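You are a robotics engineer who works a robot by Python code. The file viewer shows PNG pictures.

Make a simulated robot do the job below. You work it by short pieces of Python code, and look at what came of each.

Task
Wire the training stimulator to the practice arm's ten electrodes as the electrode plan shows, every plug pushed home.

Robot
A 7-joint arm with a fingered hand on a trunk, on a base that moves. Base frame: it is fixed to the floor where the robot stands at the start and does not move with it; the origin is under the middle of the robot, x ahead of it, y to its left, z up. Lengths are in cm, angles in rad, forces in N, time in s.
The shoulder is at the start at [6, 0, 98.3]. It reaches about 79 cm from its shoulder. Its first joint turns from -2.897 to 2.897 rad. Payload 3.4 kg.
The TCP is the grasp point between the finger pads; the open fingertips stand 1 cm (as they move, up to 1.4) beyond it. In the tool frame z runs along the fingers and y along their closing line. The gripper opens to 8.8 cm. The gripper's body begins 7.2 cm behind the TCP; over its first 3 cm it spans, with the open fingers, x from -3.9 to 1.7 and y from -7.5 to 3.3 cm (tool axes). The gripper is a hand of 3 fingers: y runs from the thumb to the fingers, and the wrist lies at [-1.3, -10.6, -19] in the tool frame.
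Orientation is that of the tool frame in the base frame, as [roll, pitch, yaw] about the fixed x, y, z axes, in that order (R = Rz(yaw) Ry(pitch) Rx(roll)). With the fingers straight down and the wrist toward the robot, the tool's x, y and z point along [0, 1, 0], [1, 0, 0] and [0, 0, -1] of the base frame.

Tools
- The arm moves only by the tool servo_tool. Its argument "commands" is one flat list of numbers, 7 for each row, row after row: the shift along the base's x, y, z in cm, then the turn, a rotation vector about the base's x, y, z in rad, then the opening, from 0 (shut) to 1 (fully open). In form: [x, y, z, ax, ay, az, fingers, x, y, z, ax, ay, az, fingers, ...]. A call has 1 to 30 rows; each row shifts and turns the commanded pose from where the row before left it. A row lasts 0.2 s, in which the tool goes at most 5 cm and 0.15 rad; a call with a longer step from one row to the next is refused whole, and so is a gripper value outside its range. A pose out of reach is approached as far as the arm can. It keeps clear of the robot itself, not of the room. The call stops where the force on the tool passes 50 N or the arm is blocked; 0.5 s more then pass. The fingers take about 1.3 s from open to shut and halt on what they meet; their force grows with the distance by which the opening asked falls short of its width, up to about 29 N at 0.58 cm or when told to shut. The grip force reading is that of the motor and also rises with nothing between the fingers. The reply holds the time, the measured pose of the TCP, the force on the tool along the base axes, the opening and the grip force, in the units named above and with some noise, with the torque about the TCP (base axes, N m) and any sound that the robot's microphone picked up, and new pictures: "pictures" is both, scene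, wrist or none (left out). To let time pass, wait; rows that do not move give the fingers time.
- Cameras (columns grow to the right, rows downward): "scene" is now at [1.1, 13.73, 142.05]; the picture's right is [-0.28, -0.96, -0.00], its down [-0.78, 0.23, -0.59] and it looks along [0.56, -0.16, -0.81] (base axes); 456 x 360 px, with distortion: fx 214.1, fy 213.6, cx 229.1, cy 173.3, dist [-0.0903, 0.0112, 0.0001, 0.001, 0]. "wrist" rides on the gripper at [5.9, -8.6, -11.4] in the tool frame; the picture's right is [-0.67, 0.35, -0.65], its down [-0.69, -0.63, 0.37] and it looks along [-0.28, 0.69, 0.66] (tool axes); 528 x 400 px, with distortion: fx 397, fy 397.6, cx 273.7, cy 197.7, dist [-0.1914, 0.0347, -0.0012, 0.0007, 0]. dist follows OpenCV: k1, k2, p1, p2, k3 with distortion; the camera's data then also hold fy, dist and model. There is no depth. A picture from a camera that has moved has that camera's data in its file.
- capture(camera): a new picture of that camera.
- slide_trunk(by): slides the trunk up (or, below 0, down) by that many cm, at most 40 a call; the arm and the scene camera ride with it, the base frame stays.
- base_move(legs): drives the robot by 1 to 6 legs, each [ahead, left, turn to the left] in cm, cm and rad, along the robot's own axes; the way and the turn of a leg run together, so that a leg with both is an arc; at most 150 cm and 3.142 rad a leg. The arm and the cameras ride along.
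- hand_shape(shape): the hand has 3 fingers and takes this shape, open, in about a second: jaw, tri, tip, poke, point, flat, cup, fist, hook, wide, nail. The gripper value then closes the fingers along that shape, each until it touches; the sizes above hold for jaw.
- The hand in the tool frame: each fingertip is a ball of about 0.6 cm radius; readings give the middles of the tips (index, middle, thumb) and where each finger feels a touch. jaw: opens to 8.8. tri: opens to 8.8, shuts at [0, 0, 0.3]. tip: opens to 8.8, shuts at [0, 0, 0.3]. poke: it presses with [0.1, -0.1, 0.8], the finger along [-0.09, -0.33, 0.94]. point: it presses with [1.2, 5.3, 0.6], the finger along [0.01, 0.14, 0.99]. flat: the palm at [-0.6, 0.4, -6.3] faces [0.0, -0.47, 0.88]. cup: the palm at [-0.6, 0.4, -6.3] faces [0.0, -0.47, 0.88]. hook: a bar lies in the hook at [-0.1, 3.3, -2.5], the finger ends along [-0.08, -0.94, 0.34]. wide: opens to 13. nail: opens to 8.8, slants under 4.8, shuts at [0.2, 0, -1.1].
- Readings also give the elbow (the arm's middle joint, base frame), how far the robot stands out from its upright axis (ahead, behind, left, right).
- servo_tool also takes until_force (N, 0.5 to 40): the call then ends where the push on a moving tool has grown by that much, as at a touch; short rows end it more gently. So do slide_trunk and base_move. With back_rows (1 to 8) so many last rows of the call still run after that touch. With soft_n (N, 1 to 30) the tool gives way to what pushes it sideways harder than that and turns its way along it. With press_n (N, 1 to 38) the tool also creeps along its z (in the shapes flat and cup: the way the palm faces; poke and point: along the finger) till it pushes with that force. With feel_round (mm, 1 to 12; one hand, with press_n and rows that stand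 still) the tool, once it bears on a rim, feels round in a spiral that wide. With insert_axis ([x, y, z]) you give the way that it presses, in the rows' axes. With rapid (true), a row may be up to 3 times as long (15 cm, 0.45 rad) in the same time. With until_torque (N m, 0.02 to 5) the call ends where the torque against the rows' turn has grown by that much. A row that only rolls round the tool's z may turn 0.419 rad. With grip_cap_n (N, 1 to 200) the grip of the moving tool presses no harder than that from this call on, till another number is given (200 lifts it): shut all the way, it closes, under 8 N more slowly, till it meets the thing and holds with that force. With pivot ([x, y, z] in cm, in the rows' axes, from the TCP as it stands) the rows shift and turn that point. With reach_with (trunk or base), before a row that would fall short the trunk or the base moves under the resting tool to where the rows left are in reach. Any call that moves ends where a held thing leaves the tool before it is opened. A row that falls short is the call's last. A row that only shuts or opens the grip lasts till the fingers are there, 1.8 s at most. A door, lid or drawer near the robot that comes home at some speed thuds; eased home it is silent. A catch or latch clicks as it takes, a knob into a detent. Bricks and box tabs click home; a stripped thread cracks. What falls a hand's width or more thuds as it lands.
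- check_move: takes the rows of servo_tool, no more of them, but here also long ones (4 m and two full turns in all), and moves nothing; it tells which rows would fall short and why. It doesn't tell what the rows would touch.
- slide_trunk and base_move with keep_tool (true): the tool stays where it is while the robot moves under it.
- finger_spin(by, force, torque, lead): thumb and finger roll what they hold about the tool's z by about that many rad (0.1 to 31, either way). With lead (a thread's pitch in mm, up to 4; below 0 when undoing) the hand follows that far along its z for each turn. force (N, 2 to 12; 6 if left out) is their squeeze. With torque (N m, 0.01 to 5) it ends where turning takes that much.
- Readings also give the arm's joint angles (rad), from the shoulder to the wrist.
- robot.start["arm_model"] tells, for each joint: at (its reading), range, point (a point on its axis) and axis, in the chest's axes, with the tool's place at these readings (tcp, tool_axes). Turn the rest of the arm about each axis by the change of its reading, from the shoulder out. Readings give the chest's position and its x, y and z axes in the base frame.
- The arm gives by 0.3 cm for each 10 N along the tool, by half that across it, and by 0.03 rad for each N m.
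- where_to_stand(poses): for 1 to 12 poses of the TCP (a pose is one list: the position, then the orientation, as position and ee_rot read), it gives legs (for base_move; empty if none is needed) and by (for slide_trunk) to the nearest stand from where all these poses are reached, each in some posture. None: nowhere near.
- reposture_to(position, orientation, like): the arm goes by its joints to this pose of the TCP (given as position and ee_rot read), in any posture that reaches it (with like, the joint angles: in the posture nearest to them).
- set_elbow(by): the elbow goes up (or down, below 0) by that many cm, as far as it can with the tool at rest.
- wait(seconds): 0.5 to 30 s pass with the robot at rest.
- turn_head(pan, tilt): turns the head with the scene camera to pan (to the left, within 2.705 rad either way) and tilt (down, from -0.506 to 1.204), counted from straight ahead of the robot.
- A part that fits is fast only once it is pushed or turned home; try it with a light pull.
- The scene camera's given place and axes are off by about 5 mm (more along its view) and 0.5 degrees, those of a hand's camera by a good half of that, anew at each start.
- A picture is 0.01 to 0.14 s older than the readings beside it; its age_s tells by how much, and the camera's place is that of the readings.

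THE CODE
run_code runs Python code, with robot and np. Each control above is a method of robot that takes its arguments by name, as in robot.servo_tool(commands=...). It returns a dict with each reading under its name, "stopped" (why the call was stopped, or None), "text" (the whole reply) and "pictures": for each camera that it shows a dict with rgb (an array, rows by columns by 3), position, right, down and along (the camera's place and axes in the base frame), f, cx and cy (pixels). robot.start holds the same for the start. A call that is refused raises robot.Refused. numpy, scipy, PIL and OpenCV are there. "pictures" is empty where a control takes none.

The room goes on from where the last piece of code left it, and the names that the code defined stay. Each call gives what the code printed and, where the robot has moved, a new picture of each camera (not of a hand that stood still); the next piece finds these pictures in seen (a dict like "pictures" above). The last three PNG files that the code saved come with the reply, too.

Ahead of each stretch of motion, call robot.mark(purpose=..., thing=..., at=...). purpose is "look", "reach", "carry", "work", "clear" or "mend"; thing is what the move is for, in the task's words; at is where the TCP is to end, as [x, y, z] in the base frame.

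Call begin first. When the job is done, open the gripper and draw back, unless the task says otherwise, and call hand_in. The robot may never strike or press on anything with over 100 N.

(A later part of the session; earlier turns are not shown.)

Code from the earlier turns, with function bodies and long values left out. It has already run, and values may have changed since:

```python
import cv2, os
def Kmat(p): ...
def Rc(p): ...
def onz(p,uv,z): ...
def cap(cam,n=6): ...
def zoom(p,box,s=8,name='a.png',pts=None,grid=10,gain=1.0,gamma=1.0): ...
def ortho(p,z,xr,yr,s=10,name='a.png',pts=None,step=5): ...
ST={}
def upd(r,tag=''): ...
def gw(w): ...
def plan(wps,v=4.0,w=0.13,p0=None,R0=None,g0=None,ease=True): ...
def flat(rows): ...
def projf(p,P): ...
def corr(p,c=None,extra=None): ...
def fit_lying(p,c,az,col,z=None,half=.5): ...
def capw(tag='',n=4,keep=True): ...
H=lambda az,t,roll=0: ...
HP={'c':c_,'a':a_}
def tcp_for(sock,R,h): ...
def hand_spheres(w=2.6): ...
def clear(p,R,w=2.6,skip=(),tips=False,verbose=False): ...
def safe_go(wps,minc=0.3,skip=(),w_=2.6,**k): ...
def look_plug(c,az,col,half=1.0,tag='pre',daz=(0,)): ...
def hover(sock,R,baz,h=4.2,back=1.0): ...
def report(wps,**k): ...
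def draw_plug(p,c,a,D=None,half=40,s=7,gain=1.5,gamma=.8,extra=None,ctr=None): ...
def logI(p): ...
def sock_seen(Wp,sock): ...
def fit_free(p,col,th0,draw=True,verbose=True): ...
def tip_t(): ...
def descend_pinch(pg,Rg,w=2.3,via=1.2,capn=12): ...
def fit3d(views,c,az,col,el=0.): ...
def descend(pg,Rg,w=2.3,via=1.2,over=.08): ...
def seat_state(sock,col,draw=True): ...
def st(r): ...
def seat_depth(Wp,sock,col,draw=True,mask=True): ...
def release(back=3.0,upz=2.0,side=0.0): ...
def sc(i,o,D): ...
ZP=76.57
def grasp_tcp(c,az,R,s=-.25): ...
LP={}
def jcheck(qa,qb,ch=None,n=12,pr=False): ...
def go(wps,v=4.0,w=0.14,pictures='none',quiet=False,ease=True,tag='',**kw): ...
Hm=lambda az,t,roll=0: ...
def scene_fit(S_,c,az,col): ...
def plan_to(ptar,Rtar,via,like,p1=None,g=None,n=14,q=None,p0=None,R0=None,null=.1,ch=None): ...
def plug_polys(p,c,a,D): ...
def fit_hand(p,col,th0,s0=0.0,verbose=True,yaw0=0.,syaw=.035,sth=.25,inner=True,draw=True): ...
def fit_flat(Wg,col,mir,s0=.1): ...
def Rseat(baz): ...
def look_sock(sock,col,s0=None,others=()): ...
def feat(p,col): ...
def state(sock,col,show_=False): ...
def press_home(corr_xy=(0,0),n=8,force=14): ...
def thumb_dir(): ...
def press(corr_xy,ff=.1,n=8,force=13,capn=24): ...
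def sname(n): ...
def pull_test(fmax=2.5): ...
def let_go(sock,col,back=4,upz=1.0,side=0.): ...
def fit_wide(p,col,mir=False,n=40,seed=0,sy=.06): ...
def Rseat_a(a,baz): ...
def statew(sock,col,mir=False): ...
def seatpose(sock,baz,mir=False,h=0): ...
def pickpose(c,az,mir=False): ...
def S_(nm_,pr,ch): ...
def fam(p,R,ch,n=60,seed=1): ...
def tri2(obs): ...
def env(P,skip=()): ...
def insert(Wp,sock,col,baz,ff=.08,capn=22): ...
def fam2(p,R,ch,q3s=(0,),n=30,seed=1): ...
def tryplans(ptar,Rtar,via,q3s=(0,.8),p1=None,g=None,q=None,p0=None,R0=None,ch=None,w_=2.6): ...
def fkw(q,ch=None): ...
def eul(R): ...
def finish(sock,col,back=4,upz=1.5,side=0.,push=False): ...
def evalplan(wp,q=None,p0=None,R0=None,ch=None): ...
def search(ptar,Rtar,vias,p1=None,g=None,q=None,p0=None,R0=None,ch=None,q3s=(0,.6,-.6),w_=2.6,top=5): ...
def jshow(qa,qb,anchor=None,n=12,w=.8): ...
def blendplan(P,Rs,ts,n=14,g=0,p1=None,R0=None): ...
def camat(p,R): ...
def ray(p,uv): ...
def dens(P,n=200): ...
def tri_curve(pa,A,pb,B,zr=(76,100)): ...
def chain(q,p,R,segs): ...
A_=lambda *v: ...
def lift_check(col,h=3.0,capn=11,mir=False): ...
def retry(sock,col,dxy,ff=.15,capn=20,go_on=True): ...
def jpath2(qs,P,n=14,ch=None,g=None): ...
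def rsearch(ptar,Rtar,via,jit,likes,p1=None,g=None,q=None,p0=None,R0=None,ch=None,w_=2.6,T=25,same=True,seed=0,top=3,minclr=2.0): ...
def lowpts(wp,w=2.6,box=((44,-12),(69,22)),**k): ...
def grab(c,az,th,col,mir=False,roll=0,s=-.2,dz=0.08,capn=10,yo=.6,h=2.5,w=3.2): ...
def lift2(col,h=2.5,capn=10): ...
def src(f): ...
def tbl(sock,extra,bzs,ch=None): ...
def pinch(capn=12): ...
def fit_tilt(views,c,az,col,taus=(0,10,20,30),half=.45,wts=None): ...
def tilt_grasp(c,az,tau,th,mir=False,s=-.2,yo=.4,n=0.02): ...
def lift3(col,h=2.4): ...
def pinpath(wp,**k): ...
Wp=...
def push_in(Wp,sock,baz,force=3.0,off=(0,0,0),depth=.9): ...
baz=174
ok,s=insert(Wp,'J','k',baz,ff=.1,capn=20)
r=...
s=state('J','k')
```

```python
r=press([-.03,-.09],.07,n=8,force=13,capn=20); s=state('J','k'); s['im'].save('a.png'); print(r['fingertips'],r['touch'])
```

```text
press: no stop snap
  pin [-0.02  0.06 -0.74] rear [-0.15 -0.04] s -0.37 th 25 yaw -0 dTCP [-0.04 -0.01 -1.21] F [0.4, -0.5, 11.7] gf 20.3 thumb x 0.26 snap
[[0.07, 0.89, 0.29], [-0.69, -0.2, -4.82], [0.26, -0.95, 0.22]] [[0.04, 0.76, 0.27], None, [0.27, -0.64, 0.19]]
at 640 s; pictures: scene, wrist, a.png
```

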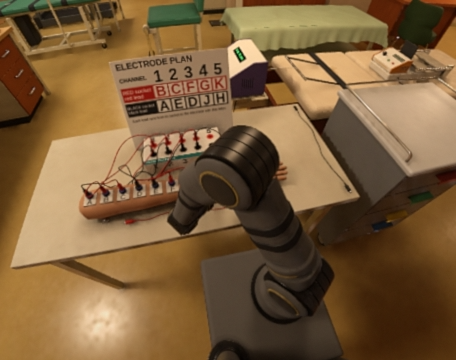

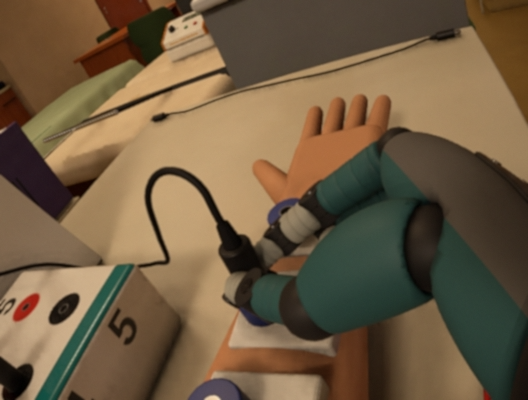

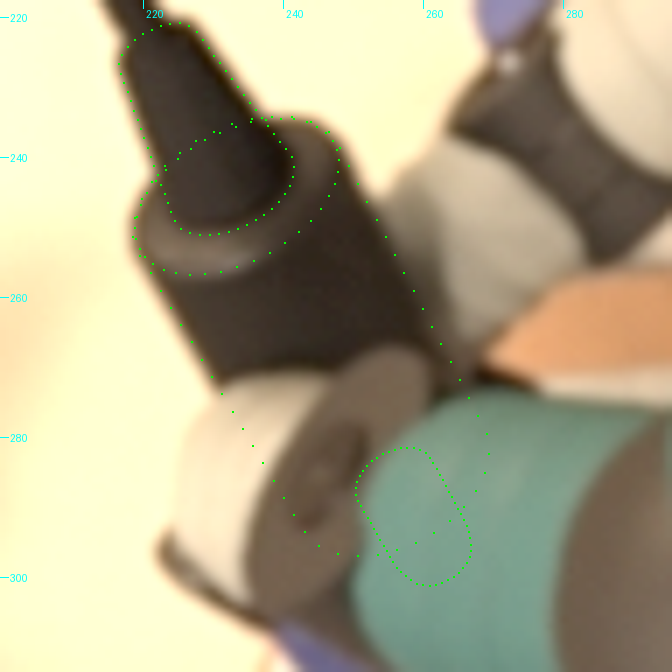

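```python
Wf=finish('J','k',back=3.0,upz=2.2)
S33=cap('scene',8); ortho(corr(S33),ZP,(28,90),(-75,-5),13,'b.png'); print(ST['q'])
```

```text
pull [-2.5] dTCP [ 0.04  0.07 -0.82] 
J gap 0.20 score 13.0
released [42.64, -21.63, 89.09] [0.2, -0.9, 0.4] None None
J gap -0.12 score 6.4
[-0.677  0.318  0.223  2.4    1.763 -1.363  0.916]
at 644 s; pictures: scene, wrist, a.png, b.png
```

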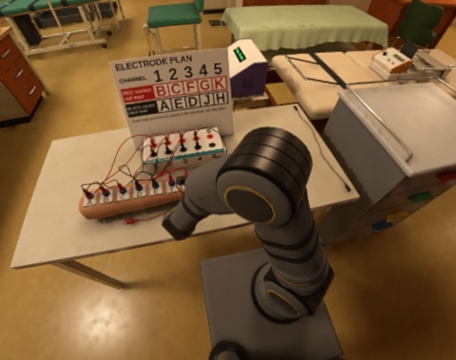

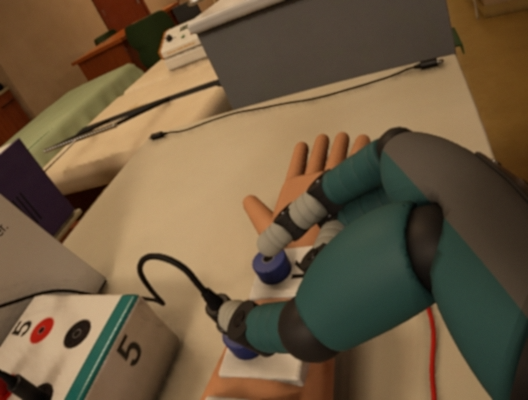

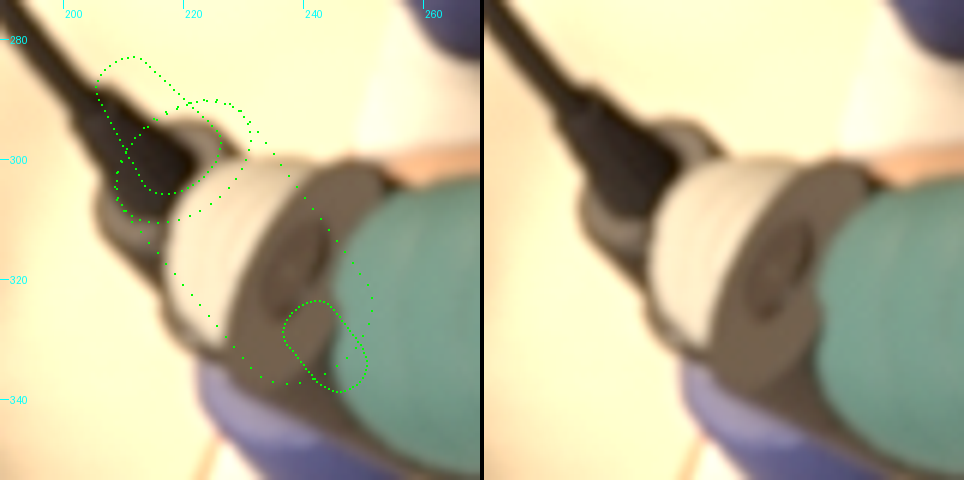

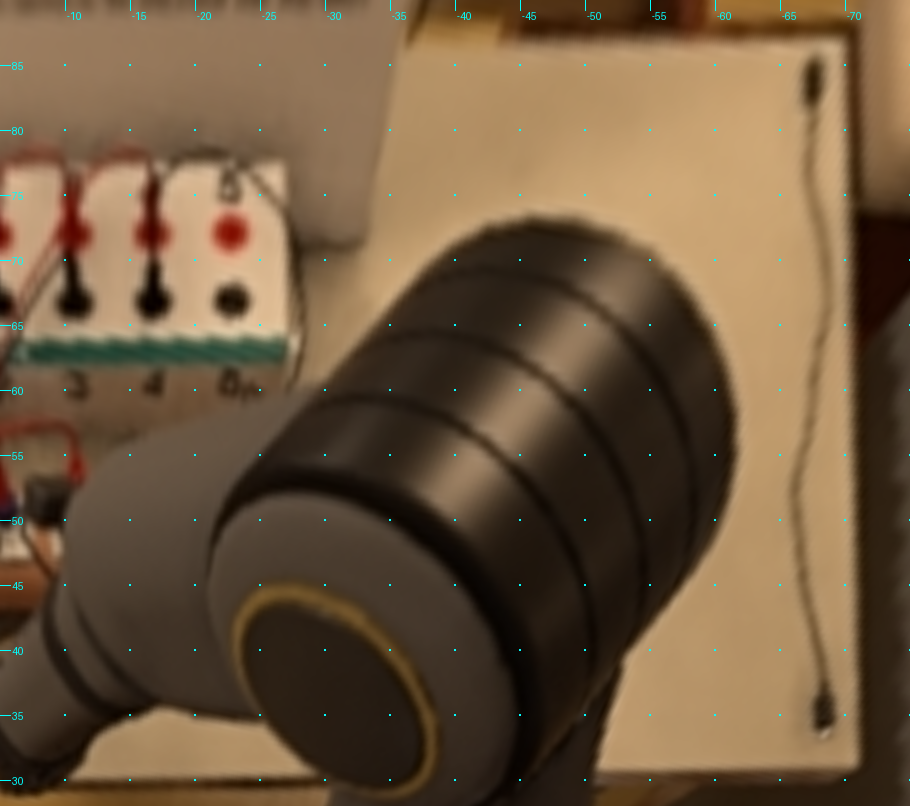

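```python
c0,az0=LP['K3n']; Rg=H(az0,32); pg=grasp_tcp(c0,az0,Rg); ppre=pg+[0,0,3.6]+Rg[:,1]*.7
p1=ST['p']+[-.5,0,3.5]
res=rsearch(ppre,Rg,[(44,-34,97),(40,-56,93)],np.array([4,4,3]),[[.68,.75,.03,1.58,2.09,-1.04,-1.72]],p1=p1,g=gw(2.8),w_=2.8,T=30)
wp=res[0]['wp']; print(lowpts(wp,2.8,box=((43,-35),(69,22))))
```

```text
rows 17 err 0.000 m 0.15 dq 0.10 minq2 0.14 [ 0.47  0.76 -0.24  1.56  2.31 -0.99 -1.89] (3.3, 1, 'plugs', 'idx') [[48.0, -38.0, 95.0], [42.0, -55.0, 90.0]]
rows 18 err 0.000 m 0.15 dq 0.09 minq2 0.17 [ 0.51  0.75 -0.19  1.56  2.28 -1.   -1.87] (3.3, 1, 'plugs', 'idx') [[48.0, -38.0, 94.0], [43.0, -55.0, 90.0]]
rows 18 err 0.000 m 0.15 dq 0.09 minq2 0.17 [ 0.5   0.75 -0.2   1.56  2.29 -1.   -1.88] (3.3, 1, 'plugs', 'idx') [[48.0, -37.0, 95.0], [41.0, -56.0, 90.0]]
[(0, 88, 'thb', [43, -20]), (2, 92, 'thb', [44, -21]), (3, 92, 'thb', [46, -25]), (4, 93, 'thb', [48, -29]), (5, 93, 'thb', [49, -33]), (6, 94, 'thb', [48, -35]), (7, 99, 'palm', [43, -34]), (8, 101, 'cam', [50, -35])]
at 644 s; pictures: none, as the robot has not moved
```

```python
p1=ST['p']+[-.3,0,5.5]
res=rsearch(ppre,Rg,[(47,-36,98.5),(42,-56,92)],np.array([2,3,1]),[[.6,.75,-.1,1.58,2.2,-1.04,-1.8]],p1=p1,g=gw(2.8),w_=2.8,T=25)
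wp=res[0]['wp']; print(lowpts(wp,2.8,box=((43,-35),(69,22))))
e=res[0]
if e['err']<.002 and e['Q'][:,1].min()>.1 and e['dq']<.16 and e['m']>.08:
    robot.mark(purpose='reach',thing='near plug of the black channel 5 lead',at=list(pg))
    r=safe_go(wp,w_=2.8,v=4.2)
    c,az,Wq=look_plug(c0,az0,'k',half=.6)
```

```text
rows 19 err 0.000 m 0.15 dq 0.09 minq2 0.10 [ 0.51  0.75 -0.18  1.56  2.27 -1.   -1.87] (3.2, 1, 'plugs', 'idx') [[49.0, -38.0, 98.0], [42.0, -58.0, 91.0]]
rows 19 err 0.000 m 0.15 dq 0.09 minq2 0.10 [ 0.51  0.75 -0.19  1.56  2.28 -1.   -1.87] (3.2, 1, 'plugs', 'idx') [[49.0, -38.0, 98.0], [42.0, -58.0, 92.0]]
rows 19 err 0.000 m 0.15 dq 0.09 minq2 0.10 [ 0.5   0.75 -0.2   1.56  2.29 -1.   -1.88] (3.2, 1, 'plugs', 'idx') [[49.0, -39.0, 98.0], [42.0, -58.0, 91.0]]
[(0, 88, 'thb', [43, -20]), (3, 94, 'thb', [45, -23]), (4, 95, 'thb', [47, -25]), (5, 95, 'thb', [48, -28]), (6, 96, 'thb', [49, -31]), (7, 96, 'thb', [50, -33]), (8, 97, 'thb', [49, -34]), (9, 99, 'thb', [48, -35]), (10, 101, 'wrist', [47, -32]), (11, 101, 'wrist', [48, -34]), (12, 102, 'wrist', [49, -33])]
19 every row is in reach
clearance [(3.2, 1, 'plugs', 'idx'), (4.9, 19, 'cart', 'idx'), (5.4, 3, 'plugs', 'thb')]
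t 647.8 rows 18 stop None p [35.6, -69.52, 80.49] err [-0.05 -0.39 -0.12] [ 0.003  0.003 -0.006] F [0.8, 0.7, -0.8] w 2.77 gf 0.1 q [ 0.54  0.76 -0.15  1.55  2.26 -1.02 -1.87] 
plug [ 35.289 -68.36   76.57 ] az 180.3 score 75.1
at 648 s; pictures: scene, wrist, a.png
```

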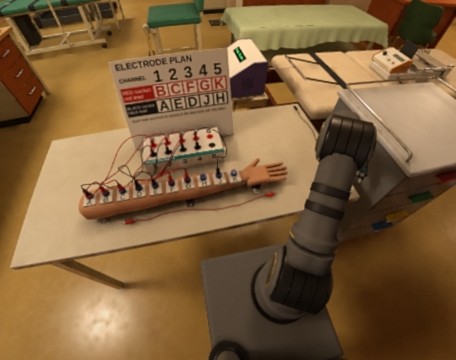

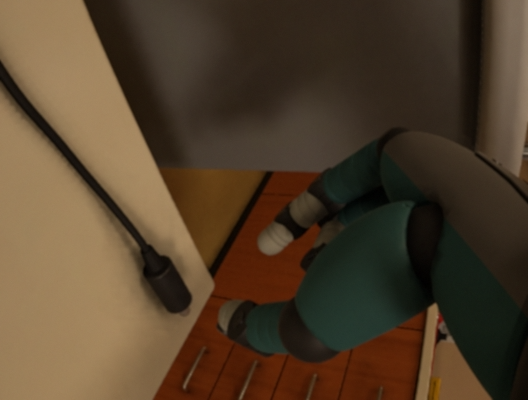

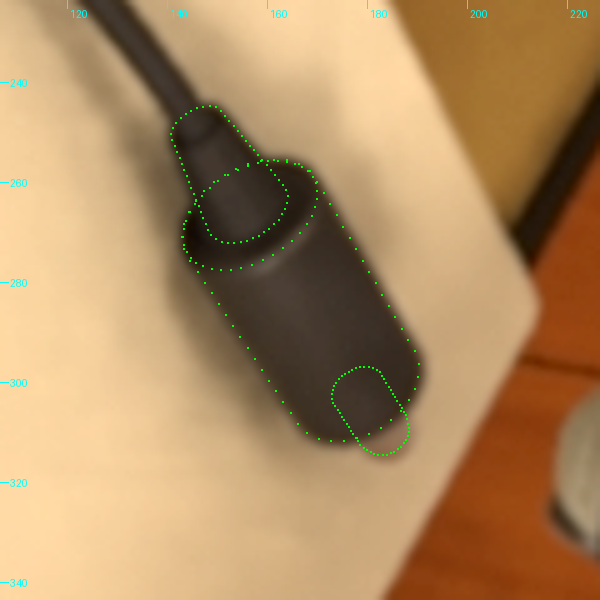

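```python
Rg,pg=grab(c,az,33,'k',yo=.35,w=2.8,capn=5,dz=0.02); print(HP)
```

```text
down err [0.231 0.009 0.006] F [-0.6, -0.3, -0.3] None False
pinch w 0.74 gf 3.5 F [1.3, 0.5, 2.0] [[0.03, 0.84, 0.26], [-0.74, -0.25, -4.33], [0.0, -1.29, 0.13]] [[0.05, 0.48, 0.53], None, [0.02, -0.78, 0.25]]
in hand: s 0.31 n 0.25 y -0.01 th 32.3 yaw 0.9 score 36.4 c [-0.113 -0.229  0.568] tip [-1.832 -0.197  1.656]
{'c': array([-0.113, -0.229,  0.568]), 'a': array([-0.845,  0.016,  0.535]), 'face': array([ 45.413, -22.007,  86.482]), 's': array([ 45.898, -22.044,  84.416]), 's_': 0.307499119895375, 'mir': True, 'cap': 9}
at 651 s; pictures: scene, wrist, b.png
```

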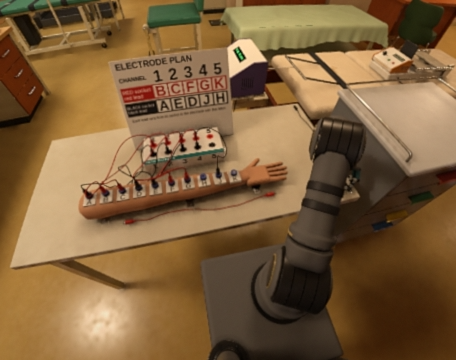

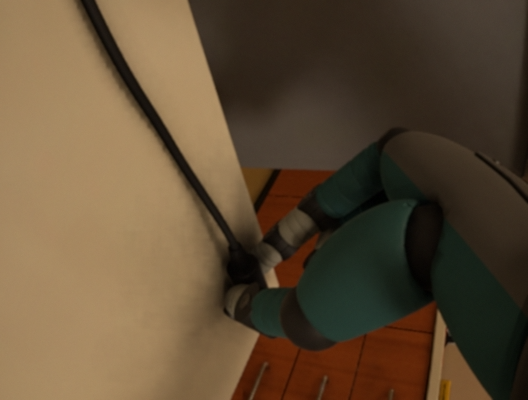

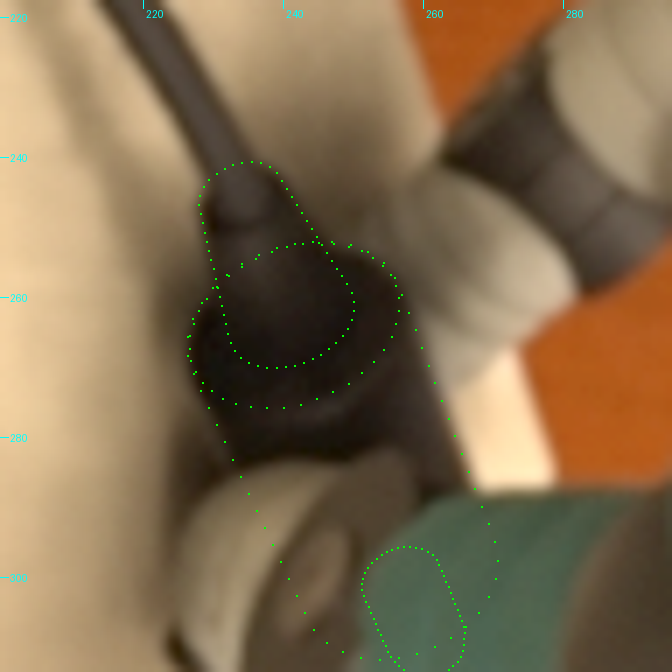

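```python
robot.mark(purpose='mend',thing='near plug of the black channel 5 lead',at=list(ST['p']+[-.15,0,-.2]))
g=gw(2.0)
r=upd(robot.servo_tool(commands=flat([[0,0,0,0,0,0,g]]),pictures='none')); ST['g']=g
r=upd(robot.servo_tool(commands=flat([[-.1,0,-.1,0,0,0,g],[-.05,0,-.08,0,0,0,g],[0,0,-.06,0,0,0,g]]),pictures='none',until_force=2.5)); print(r['stopped'],r['wrist_force'],r.get('touch'),ST['p']-pg,r['fingertips'])
Wg=capw('g',keep=False); c2,az2,fv=fit_lying(corr(Wg),c,np.radians(az),'k',half=.3); print(c2,np.degrees(az2),Wg['R'].T@(c2-Wg['tcp']))
```

```text
stopped in row 3: the force on the tool changed by as much as was asked; the commanded pose now lies on the row's line, as far along as the tool got [0.1, -1.0, 1.1] [[0.24, 1.79, 1.13], None, [0.26, -1.96, 0.98]] [0.151 0.159 0.146] [[0.04, 1.56, 0.43], [-0.84, -0.29, -4.06], [-0.01, -1.59, 0.29]]
[ 35.317 -68.501  76.57 ] 183.20499032148123 [-0.114 -0.086  0.659]
at 654 s; pictures: scene, wrist
```

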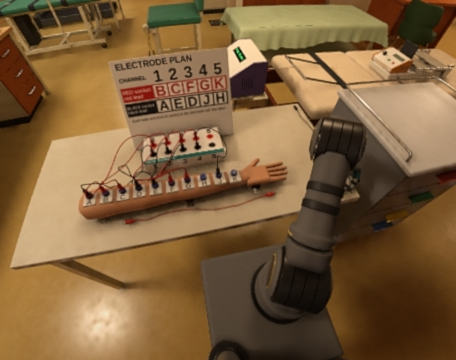

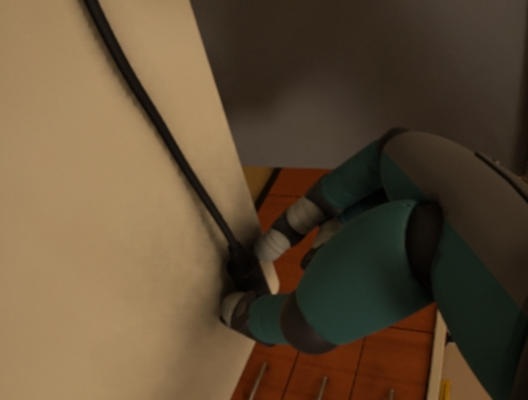

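```python
r=pinch(5)
Wg=capw('grip',keep=False); c_,a_,im=fit_flat(Wg,'k',False); im.save('b.png')
mid=(Wg['tips'][0]+Wg['tips'][2])/2; HP.update(c=c_,a=a_,s_=float((c_-mid)@a_))
```

```text
pinch w 0.74 gf 3.5 F [-0.1, -0.6, 1.5] [[0.12, 0.88, 0.41], [-0.86, -0.26, -4.08], [-0.04, -1.23, 0.31]] [[0.12, 0.74, 0.66], None, [0.01, -0.7, 0.21]]
in hand: s -0.35 n 0.02 y -0.00 th 32.8 yaw 1.2 score 32.8 c [ 0.343 -0.184  0.187] tip [-1.368 -0.143  1.288]
at 655 s; pictures: scene, wrist, b.png
```

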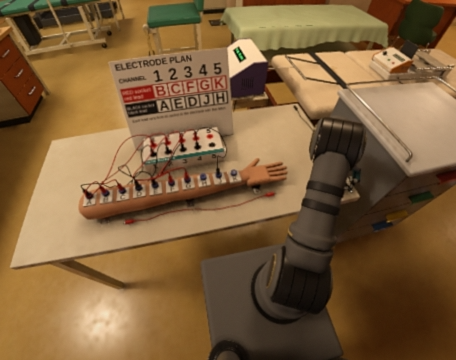

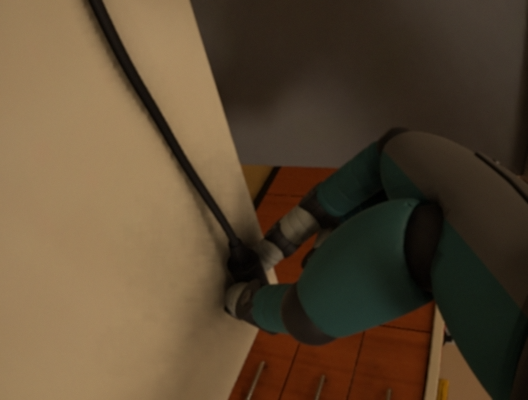

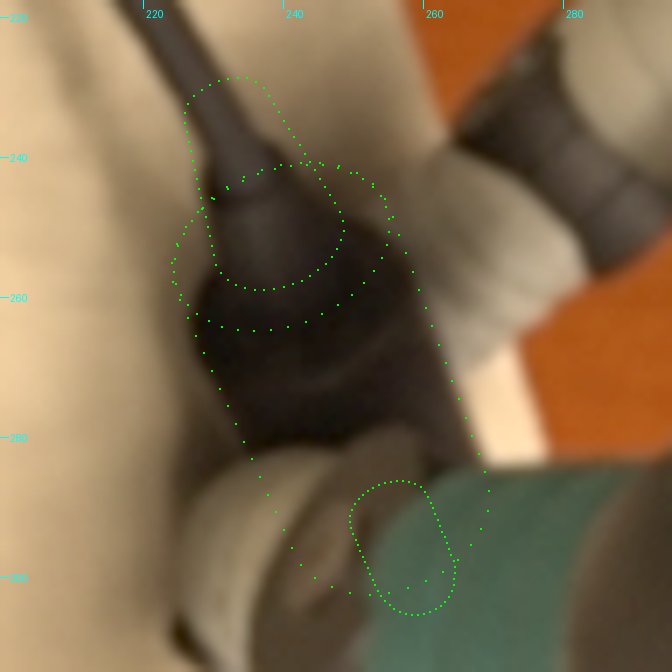

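```python
HP.update(s_=.2,a=np.array([-.84,0,.54])); baz=-110
robot.mark(purpose='carry',thing='black channel 5 lead plug to black socket 5',at=list(seatpose('b5',baz,False,3.6)[0]))
lift3('k')
S34=cap('scene',8); zoom(corr(S34),[170,110,260,190],11,'b.png',gain=1.3,gamma=.8)
```

```text
lifted None gf 2.8 w 0.39 [[0.12, 0.88, 0.41], [-0.7, -0.35, -4.55], [-0.04, -1.23, 0.31]] [[0.0, 0.51, 0.45], None, [-0.03, -0.68, 0.24]]
in hand: s 0.03 n 0.06 y -0.02 th 34.0 yaw 3.3 score 52.4 c [ 0.045 -0.189  0.428] tip [-1.64  -0.073  1.563]
at 656 s; pictures: scene, wrist, a.png, b.png
```

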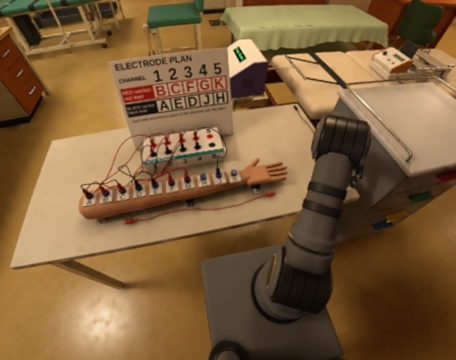

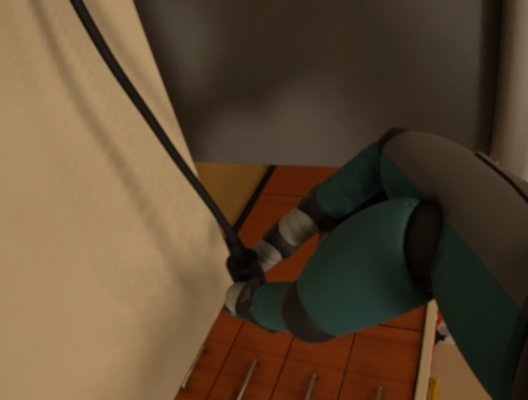

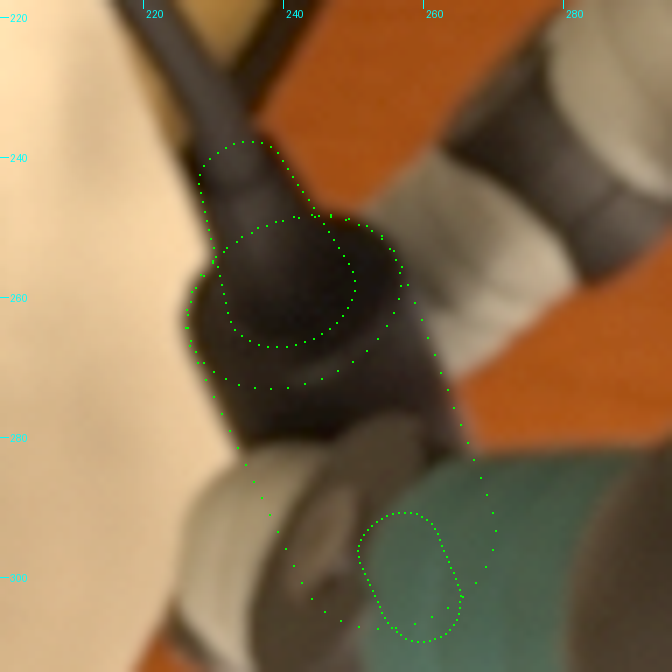

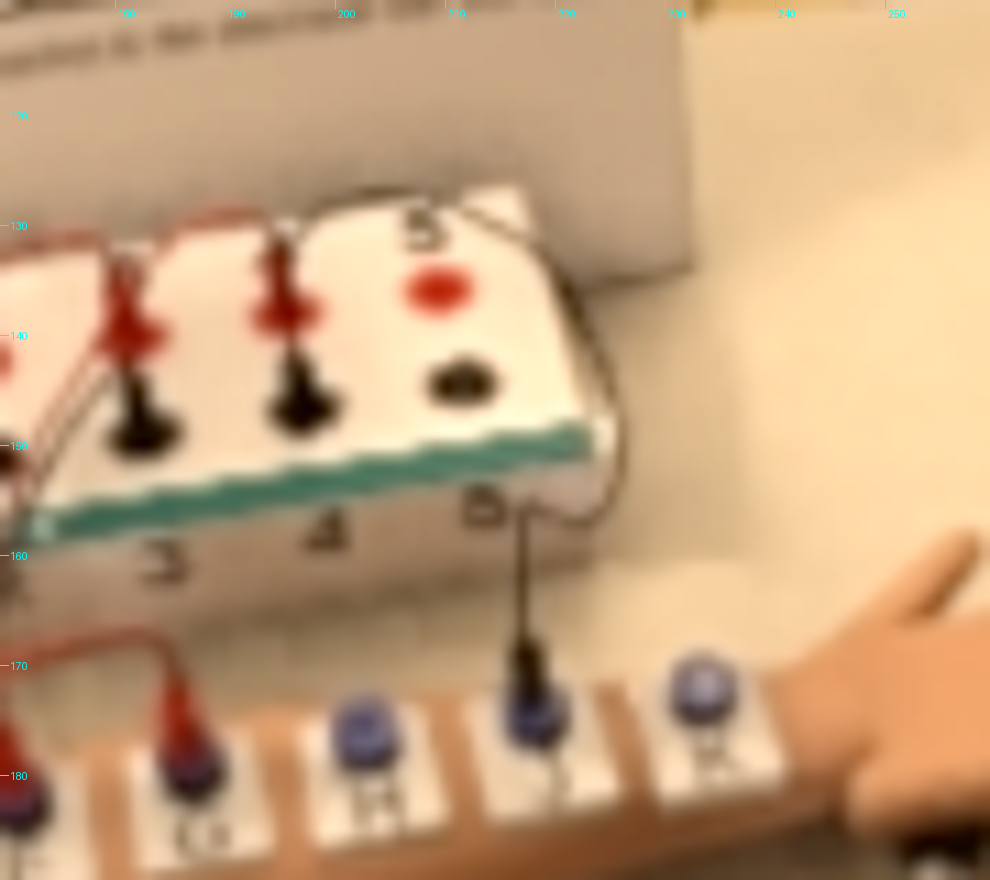

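```python
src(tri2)
def ray(q,uv):
    p=onz(q,np.array(uv,float),0.0); d=p-q['position']; return q['position'],d/np.linalg.norm(d)
def dens(P,n=8):
    P=np.array(P,float); return np.concatenate([np.linspace(P[i],P[i+1],n,endpoint=False) for i in range(len(P)-1)]+[P[-1:]])
qs=corr(S34); qw=corr(Wf)
zoom(qw,[0,235,240,400],5,'a.png',gain=1.2,gamma=.8)
ws=dens([(205,293),(185,270),(160,257),(143,262),(143,279),(163,302),(140,297),(110,294),(75,291),(40,293),(0,308)])
for uv in [(196,133),(199,128.5),(204,127),(210,128),(215,130.5),(219,133.5),(223,139.5),(226,147),(225,154),(222,157),(217,155.5),(217,162)]:
    o,d=ray(qs,uv); t=np.arange(60,95,.05); P=o+np.outer(t,d); P=P[(P[:,2]>76)&(P[:,2]<96)]; U=projf(qw,P); D=np.linalg.norm(U[:,None]-ws[None],axis=2).min(1)
    idx=[i for i in range(1,len(D)-1) if D[i]<=D[i-1] and D[i]<D[i+1] and D[i]<5]; print(uv,[(P[i].round(1).tolist(),round(D[i],1)) for i in idx][:4])
```

```text
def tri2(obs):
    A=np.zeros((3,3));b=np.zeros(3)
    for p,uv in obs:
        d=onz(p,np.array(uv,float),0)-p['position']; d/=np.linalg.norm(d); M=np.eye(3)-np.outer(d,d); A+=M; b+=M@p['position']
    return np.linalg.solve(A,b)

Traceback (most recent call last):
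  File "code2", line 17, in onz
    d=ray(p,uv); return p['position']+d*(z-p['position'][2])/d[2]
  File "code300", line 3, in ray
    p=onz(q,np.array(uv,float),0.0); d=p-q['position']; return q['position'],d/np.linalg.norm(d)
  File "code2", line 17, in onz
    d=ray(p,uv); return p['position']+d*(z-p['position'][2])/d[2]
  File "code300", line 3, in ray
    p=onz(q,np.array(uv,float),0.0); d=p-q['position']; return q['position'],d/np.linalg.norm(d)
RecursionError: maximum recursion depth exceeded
at 656 s; pictures: a.png
```

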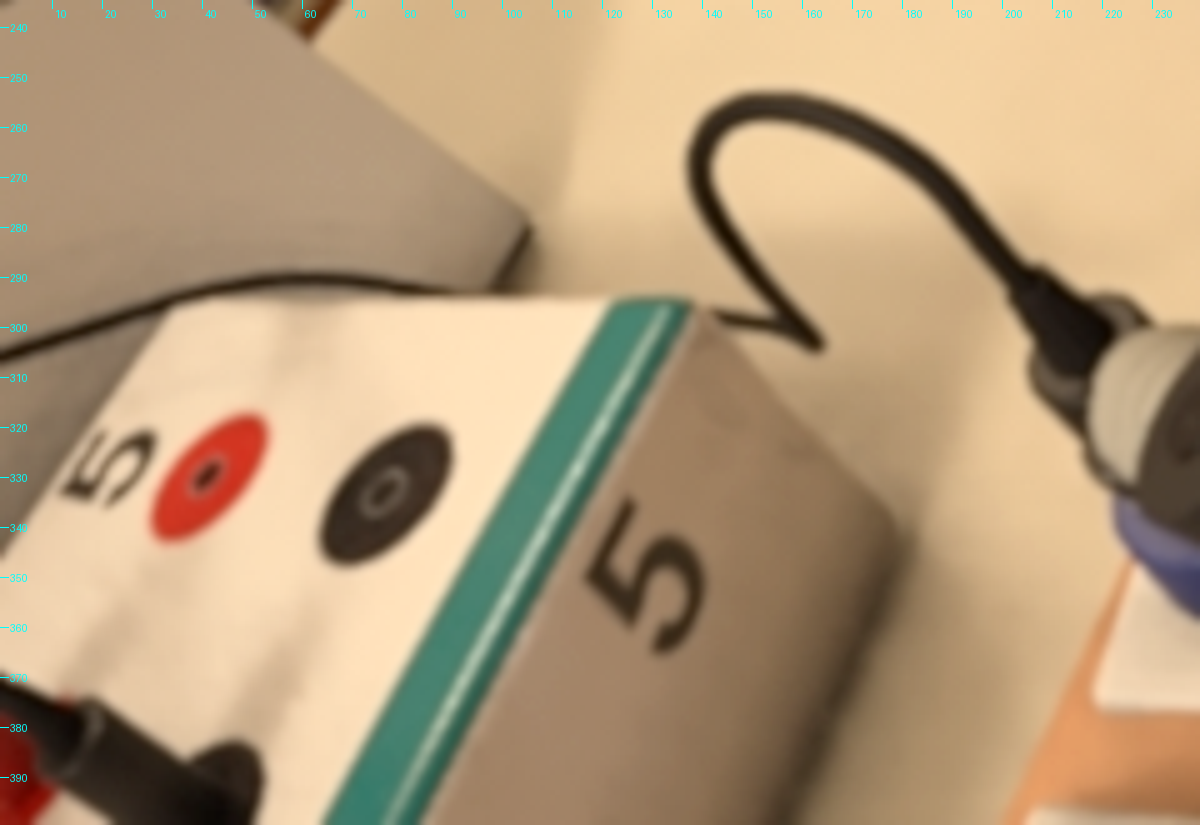

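```python
def ray(p,uv):
    n=cv2.undistortPointsIter(np.array([[uv]],float),Kmat(p),np.array(p['dist']),None,None,(3,50,1e-9))[0,0]
    d=Rc(p)@np.array([n[0],n[1],1]); return d/np.linalg.norm(d)
ws_=dens([(203,290),(185,269),(170,260),(155,256),(143,259),(139,268),(147,284),(163,304),(143,298),(110,295),(90,293),(62,290),(35,294),(0,306)])
for uv in [(196,133),(199,128.5),(204,127),(210,128),(215,130.5),(219,133.5),(223,139.5),(226,147),(225,154),(222,157),(217,155.5),(217,162)]:
    o=qs['position']; d=ray(qs,uv); t=np.arange(60,95,.05); P=o+np.outer(t,d); P=P[(P[:,2]>76)&(P[:,2]<96)]; U=projf(qw,P); D=np.linalg.norm(U[:,None]-ws_[None],axis=2).min(1)
    idx=[i for i in range(1,len(D)-1) if D[i]<=D[i-1] and D[i]<D[i+1] and D[i]<5]; print(uv,[(P[i].round(1).tolist(),round(D[i],1)) for i in idx][:4])
```

```text
(196, 133) []
(199, 128.5) []
(204, 127) []
(210, 128) [([67.2, -22.8, 85.4], np.float64(1.9))]
(215, 130.5) [([66.8, -24.6, 84.1], np.float64(1.5))]
(219, 133.5) [([66.1, -26.0, 82.9], np.float64(1.3))]
(223, 139.5) [([64.6, -27.3, 80.7], np.float64(1.1))]
(226, 147) [([61.4, -27.9, 79.6], np.float64(0.9))]
(225, 154) [([52.1, -25.7, 86.4], np.float64(0.6)), ([56.0, -26.4, 81.8], np.float64(1.9)), ([56.3, -26.5, 81.4], np.float64(0.3)), ([57.0, -26.6, 80.6], np.float64(0.9))]
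(222, 157) [([49.9, -24.2, 87.6], np.float64(0.7)), ([53.9, -24.9, 82.9], np.float64(1.1)), ([54.1, -25.0, 82.6], np.float64(1.1))]
(217, 155.5) [([49.7, -22.6, 89.0], np.float64(0.1)), ([49.7, -22.6, 88.9], np.float64(0.4)), ([50.1, -22.6, 88.6], np.float64(0.3)), ([50.2, -22.6, 88.4], np.float64(0.7))]
(217, 162) [([46.7, -22.1, 89.3], np.float64(0.8))]
at 656 s; pictures: none, as the robot has not moved
```

```python
LEADJ=dens([(61.1,-16.7,86),(61.8,-16.9,88),(64,-18.5,88.5),(66.3,-21,87),(67.2,-22.8,85.4),(66.8,-24.6,84.1),(66.1,-26,82.9),(64.6,-27.3,80.7),(61.4,-27.9,79.6),(56.3,-26.5,81.4),(54,-26,83.5),(52.1,-25.7,86.4),(49.9,-24.2,87.8),(49.3,-22.6,89.3),(46.7,-22.1,89.3),(45.9,-22,87.8)],4)
def leadclr(p,R,w=2.6,L=None):
    L=LEADJ if L is None else L; S,lab=hand_spheres(w); P=p+S[:,:3]@R.T; D=np.linalg.norm(P[:,None]-L[None],axis=2)-S[:,3:4]; i,j=np.unravel_index(D.argmin(),D.shape); return round(float(D[i,j]),1),str(lab[i]),L[j].round(0).tolist()
for bz in (-90,-100,-110,-120,-130):
    Rs=Rseat(bz); p=tcp_for('b5',Rs,-.85); print(bz,clear(p,Rs,2.6,skip=('b5',),verbose=True),leadclr(p,Rs),fam(p,Rs,ST['ch'],n=30))
print(ST['q'])
```

```text
-90 [(1.2, 'box', 'mid'), (6.1, 'plugs', 'idx'), (6.3, 'phand', 'wrist')] (1.7, 'idx', [67.0, -24.0, 84.0]) [[0.18, 0.76, -0.01, 1.67, 1.6, 0.87, -1.06], [0.2, 0.76, 0.02, 1.67, -1.56, -0.86, 2.08]]
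-100 [(1.2, 'box', 'mid'), (5.9, 'phand', 'wrist'), (6.3, 'plugs', 'thb')] (2.1, 'idx', [67.0, -25.0, 84.0]) [[0.14, 0.67, -0.02, 1.82, -1.3, -0.75, 1.96], [0.18, 0.68, 0.03, 1.82, 1.83, 0.73, -1.2]]
-110 [(1.2, 'box', 'mid'), (4.9, 'pads', 'wrist'), (5.4, 'phand', 'wrist')] (2.6, 'idx', [66.0, -25.0, 84.0]) [[0.17, 0.61, 0.08, 1.95, -0.99, -0.62, 1.75], [0.17, 0.61, 0.08, 1.95, 2.15, 0.62, -1.39]]
-120 [(1.2, 'box', 'mid'), (3.6, 'pads', 'wrist'), (4.4, 'plugs', 'wrist')] (2.0, 'wrist', [52.0, -25.0, 87.0]) [[0.07, 0.56, 0.05, 2.05, -0.59, -0.58, 1.54], [0.09, 0.56, 0.07, 2.05, 2.56, 0.57, -1.62]]
-130 [(1.2, 'box', 'mid'), (2.0, 'plugs', 'wrist'), (3.0, 'pads', 'wrist')] (0.6, 'wrist', [50.0, -24.0, 88.0]) [[-0.09, 0.52, -0.03, 2.11, -0.18, -0.57, 1.35], [-0.55, 0.59, -0.53, 2.11, 2.81, 0.62, -1.42]]
[ 0.501  0.77  -0.176  1.574  2.258 -1.007 -1.843]
at 656 s; pictures: none, as the robot has not moved
```

```python
baz=-107; Rs=Rseat(baz); ph=hover('b5',Rs,baz,h=3.6,back=.8); print(ph)
res=rsearch(ph,Rs,[(38,-59,90),(46,-43,96),(56,-30,95)],np.array([2,2,1.5]),[[.17,.5,.08,1.95,2.1,.62,-1.39]],p1=ST['p']+[0,.5,2.5],g=0,w_=.9,T=30)
def pathlead(wp,w=.9,L=None):
    rows,pp,rr=plan(wp); return sorted([leadclr(pp[i],rr[i].as_matrix(),w,L)+(i,) for i in range(len(pp))])[:3]
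wp=res[0]['wp']; print(pathlead(wp)); print(pinpath(wp))
```

```text
[ 60.994 -23.388  88.334]
rows 24 err 0.000 m 0.47 dq 0.10 minq2 0.09 [ 0.15  0.5   0.02  1.94  1.9   0.64 -1.14] (5.1, 24, 'plugs', 'thb') [[37.0, -57.0, 90.0], [45.0, -44.0, 97.0], [56.0, -30.0, 94.0]]
rows 23 err 0.000 m 0.46 dq 0.10 minq2 0.08 [ 0.17  0.5   0.04  1.94  1.9   0.63 -1.14] (5.1, 23, 'plugs', 'thb') [[38.0, -57.0, 90.0], [45.0, -44.0, 97.0], [56.0, -30.0, 94.0]]
rows 24 err 0.000 m 0.46 dq 0.10 minq2 0.09 [ 0.22  0.5   0.09  1.94  1.89  0.61 -1.15] (5.1, 24, 'plugs', 'thb') [[38.0, -57.0, 90.0], [45.0, -44.0, 97.0], [56.0, -30.0, 94.0]]
[(4.2, 'idx', [65.0, -20.0, 88.0], 24), (4.8, 'idx', [65.0, -20.0, 88.0], 23), (6.1, 'idx', [65.0, -20.0, 88.0], 22)]
[([36, -69, 79], [-1.0, -0.1, -0.0]), ([36, -62, 86], [-1.0, 0.0, -0.0]), ([39, -53, 93], [-1.0, 0.0, -0.1]), ([45, -44, 97], [-0.9, -0.2, -0.3]), ([50, -37, 96], [-0.8, -0.4, -0.5]), ([54, -32, 95], [-0.5, -0.4, -0.7]), ([57, -28, 94], [-0.3, -0.4, -0.9]), ([59, -25, 91], [-0.1, -0.2, -1.0]), ([61, -23, 88], [0.0, -0.0, -1.0])]
at 656 s; pictures: none, as the robot has not moved
```

```python
res=rsearch(ph,Rs,[(41,-58,89),(50,-44,94.5),(58,-31,93.5)],np.array([1.5,2,1]),[[.17,.5,.08,1.95,2.1,.62,-1.39]],p1=ST['p']+[0,.5,2.5],g=0,w_=.9,T=30)
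e=res[0]; wp=e['wp']; print(pathlead(wp))
if e['err']<.002 and e['Q'][:,1].min()>.13 and e['dq']<.16 and e['m']>.1:
    r=safe_go(wp,w_=.9,v=3.5,w=.125,grip_cap_n=7); print(r['fingertips'],r.get('touch'))
    if not r['stopped']: Wp=look_sock('b5','k',others=('r5',))
```

```text
rows 22 err 0.000 m 0.48 dq 0.09 minq2 0.11 [ 0.26  0.5   0.14  1.94  1.88  0.6  -1.16] (5.1, 22, 'plugs', 'thb') [[40.0, -56.0, 90.0], [50.0, -43.0, 94.0], [57.0, -33.0, 94.0]]
rows 22 err 0.000 m 0.48 dq 0.09 minq2 0.11 [ 0.33  0.51  0.22  1.94  1.87  0.57 -1.18] (5.1, 22, 'plugs', 'thb') [[40.0, -56.0, 90.0], [50.0, -43.0, 94.0], [57.0, -32.0, 94.0]]
rows 23 err 0.000 m 0.48 dq 0.09 minq2 0.11 [ 0.26  0.5   0.14  1.94  1.88  0.6  -1.16] (5.1, 23, 'plugs', 'thb') [[40.0, -56.0, 90.0], [50.0, -43.0, 94.0], [57.0, -33.0, 94.0]]
[(4.2, 'idx', [65.0, -20.0, 88.0], 22), (4.9, 'idx', [65.0, -20.0, 88.0], 21), (6.4, 'idx', [66.0, -20.0, 87.0], 20)]
at 656 s; pictures: none, as the robot has not moved
```

```python
r=safe_go(wp,w_=.9,v=3.5,w=.125,grip_cap_n=7); print(r['fingertips'],r.get('touch'))
if not r['stopped']: Wp=look_sock('b5','k',others=('r5',))
```

```text
22 every row is in reach
clearance [(5.1, 22, 'plugs', 'thb'), (5.8, 21, 'box', 'idx'), (6.3, 1, 'cart', 'idx')]
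t 661.6 rows 24 stop None p [60.88, -23.53, 88.17] err [-0.11 -0.14 -0.16] [-0.001 -0.002 -0.003] F [-0.1, 0.3, 0.5] w 0.59 gf 3.0 q [ 0.25  0.5   0.13  1.94  1.89  0.6  -1.17] 
[[0.12, 0.88, 0.41], [-0.62, -0.25, -4.62], [-0.03, -1.11, 0.21]] [[0.14, 0.6, 0.44], None, [0.1, -0.68, 0.25]]
in hand: s 0.11 n 0.14 y 0.00 th 28.0 yaw -0.1 score 105.3 c [ 0.012 -0.114  0.487] tip [-1.785 -0.116  1.442]
b5 [0.053 0.028 0.   ]
axis [-0.082 -0.084 -0.993]
at 662 s; pictures: scene, wrist, a.png
```

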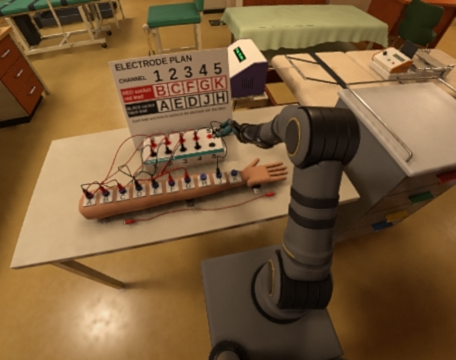

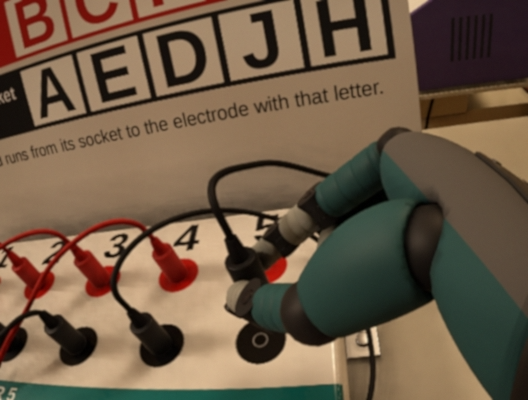

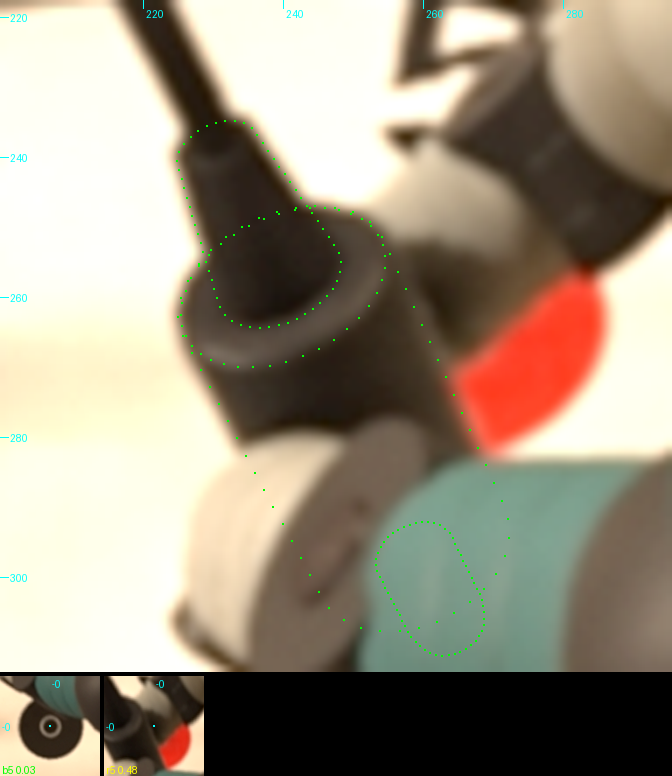

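```python
HP['cap']=9
ok,s=insert(Wp,'b5','k',baz,ff=.1,capn=20); print(ok)
```

```text
touch: stopped in row 11: 
  pin [-0.07 -0.05 -0.14] rear [ 0.05 -0.09] s 0.13 th 28 yaw -2 dTCP [ 0.02 -0.06 -0.19] F [0.4, -0.5, 0.9] gf 6.2 thumb x 0.11 
corr [-0.    0.05]
press: stopped in row 9:  snap
  pin [-0.03 -0.05 -0.76] rear [ 0.14 -0.04] s 0.08 th 27 yaw -3 dTCP [ 0.03  0.   -0.83] F [-0.1, -1.0, -0.8] gf 19.7 thumb x 0.03 snap
True
at 668 s; pictures: scene, wrist, a.png
```

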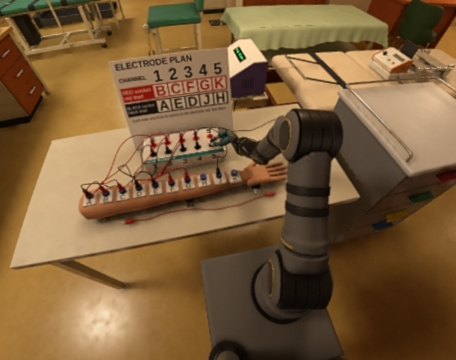

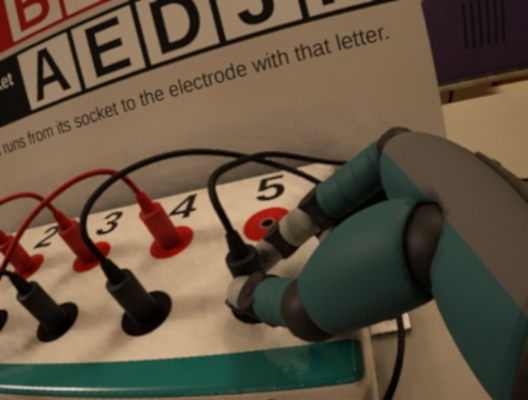

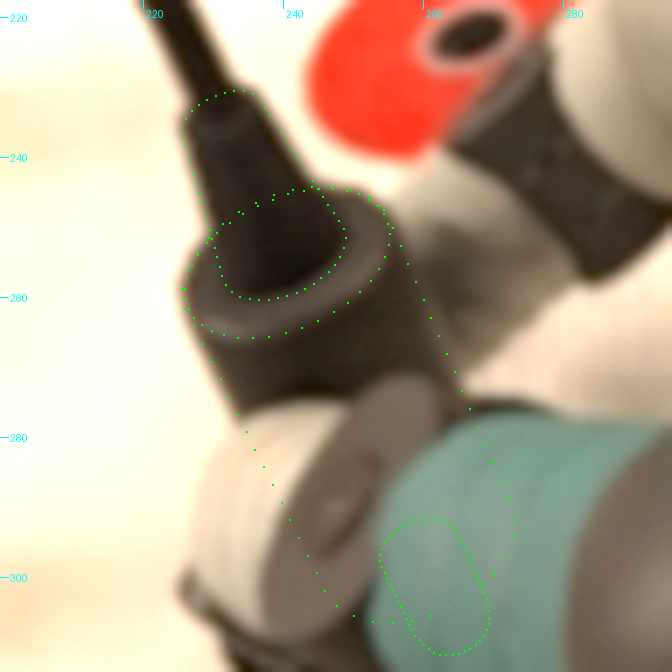

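```python
Wf=finish('b5','k',back=3.2,upz=2)
S35=cap('scene',8); ortho(corr(S35),ZP,(28,90),(-75,-5),13,'b.png'); print(ST['q'])
```

```text
pull [-2.6] dTCP [ 0.   -0.07 -0.86] 
b5 gap 0.10 score 39.7
released [60.31, -25.26, 87.37] [-0.3, 0.1, -0.6] None None
b5 gap 0.12 score 27.7
[ 0.3    0.567  0.103  1.97   2.012  0.784 -1.319]
at 671 s; pictures: scene, wrist, a.png, b.png
```

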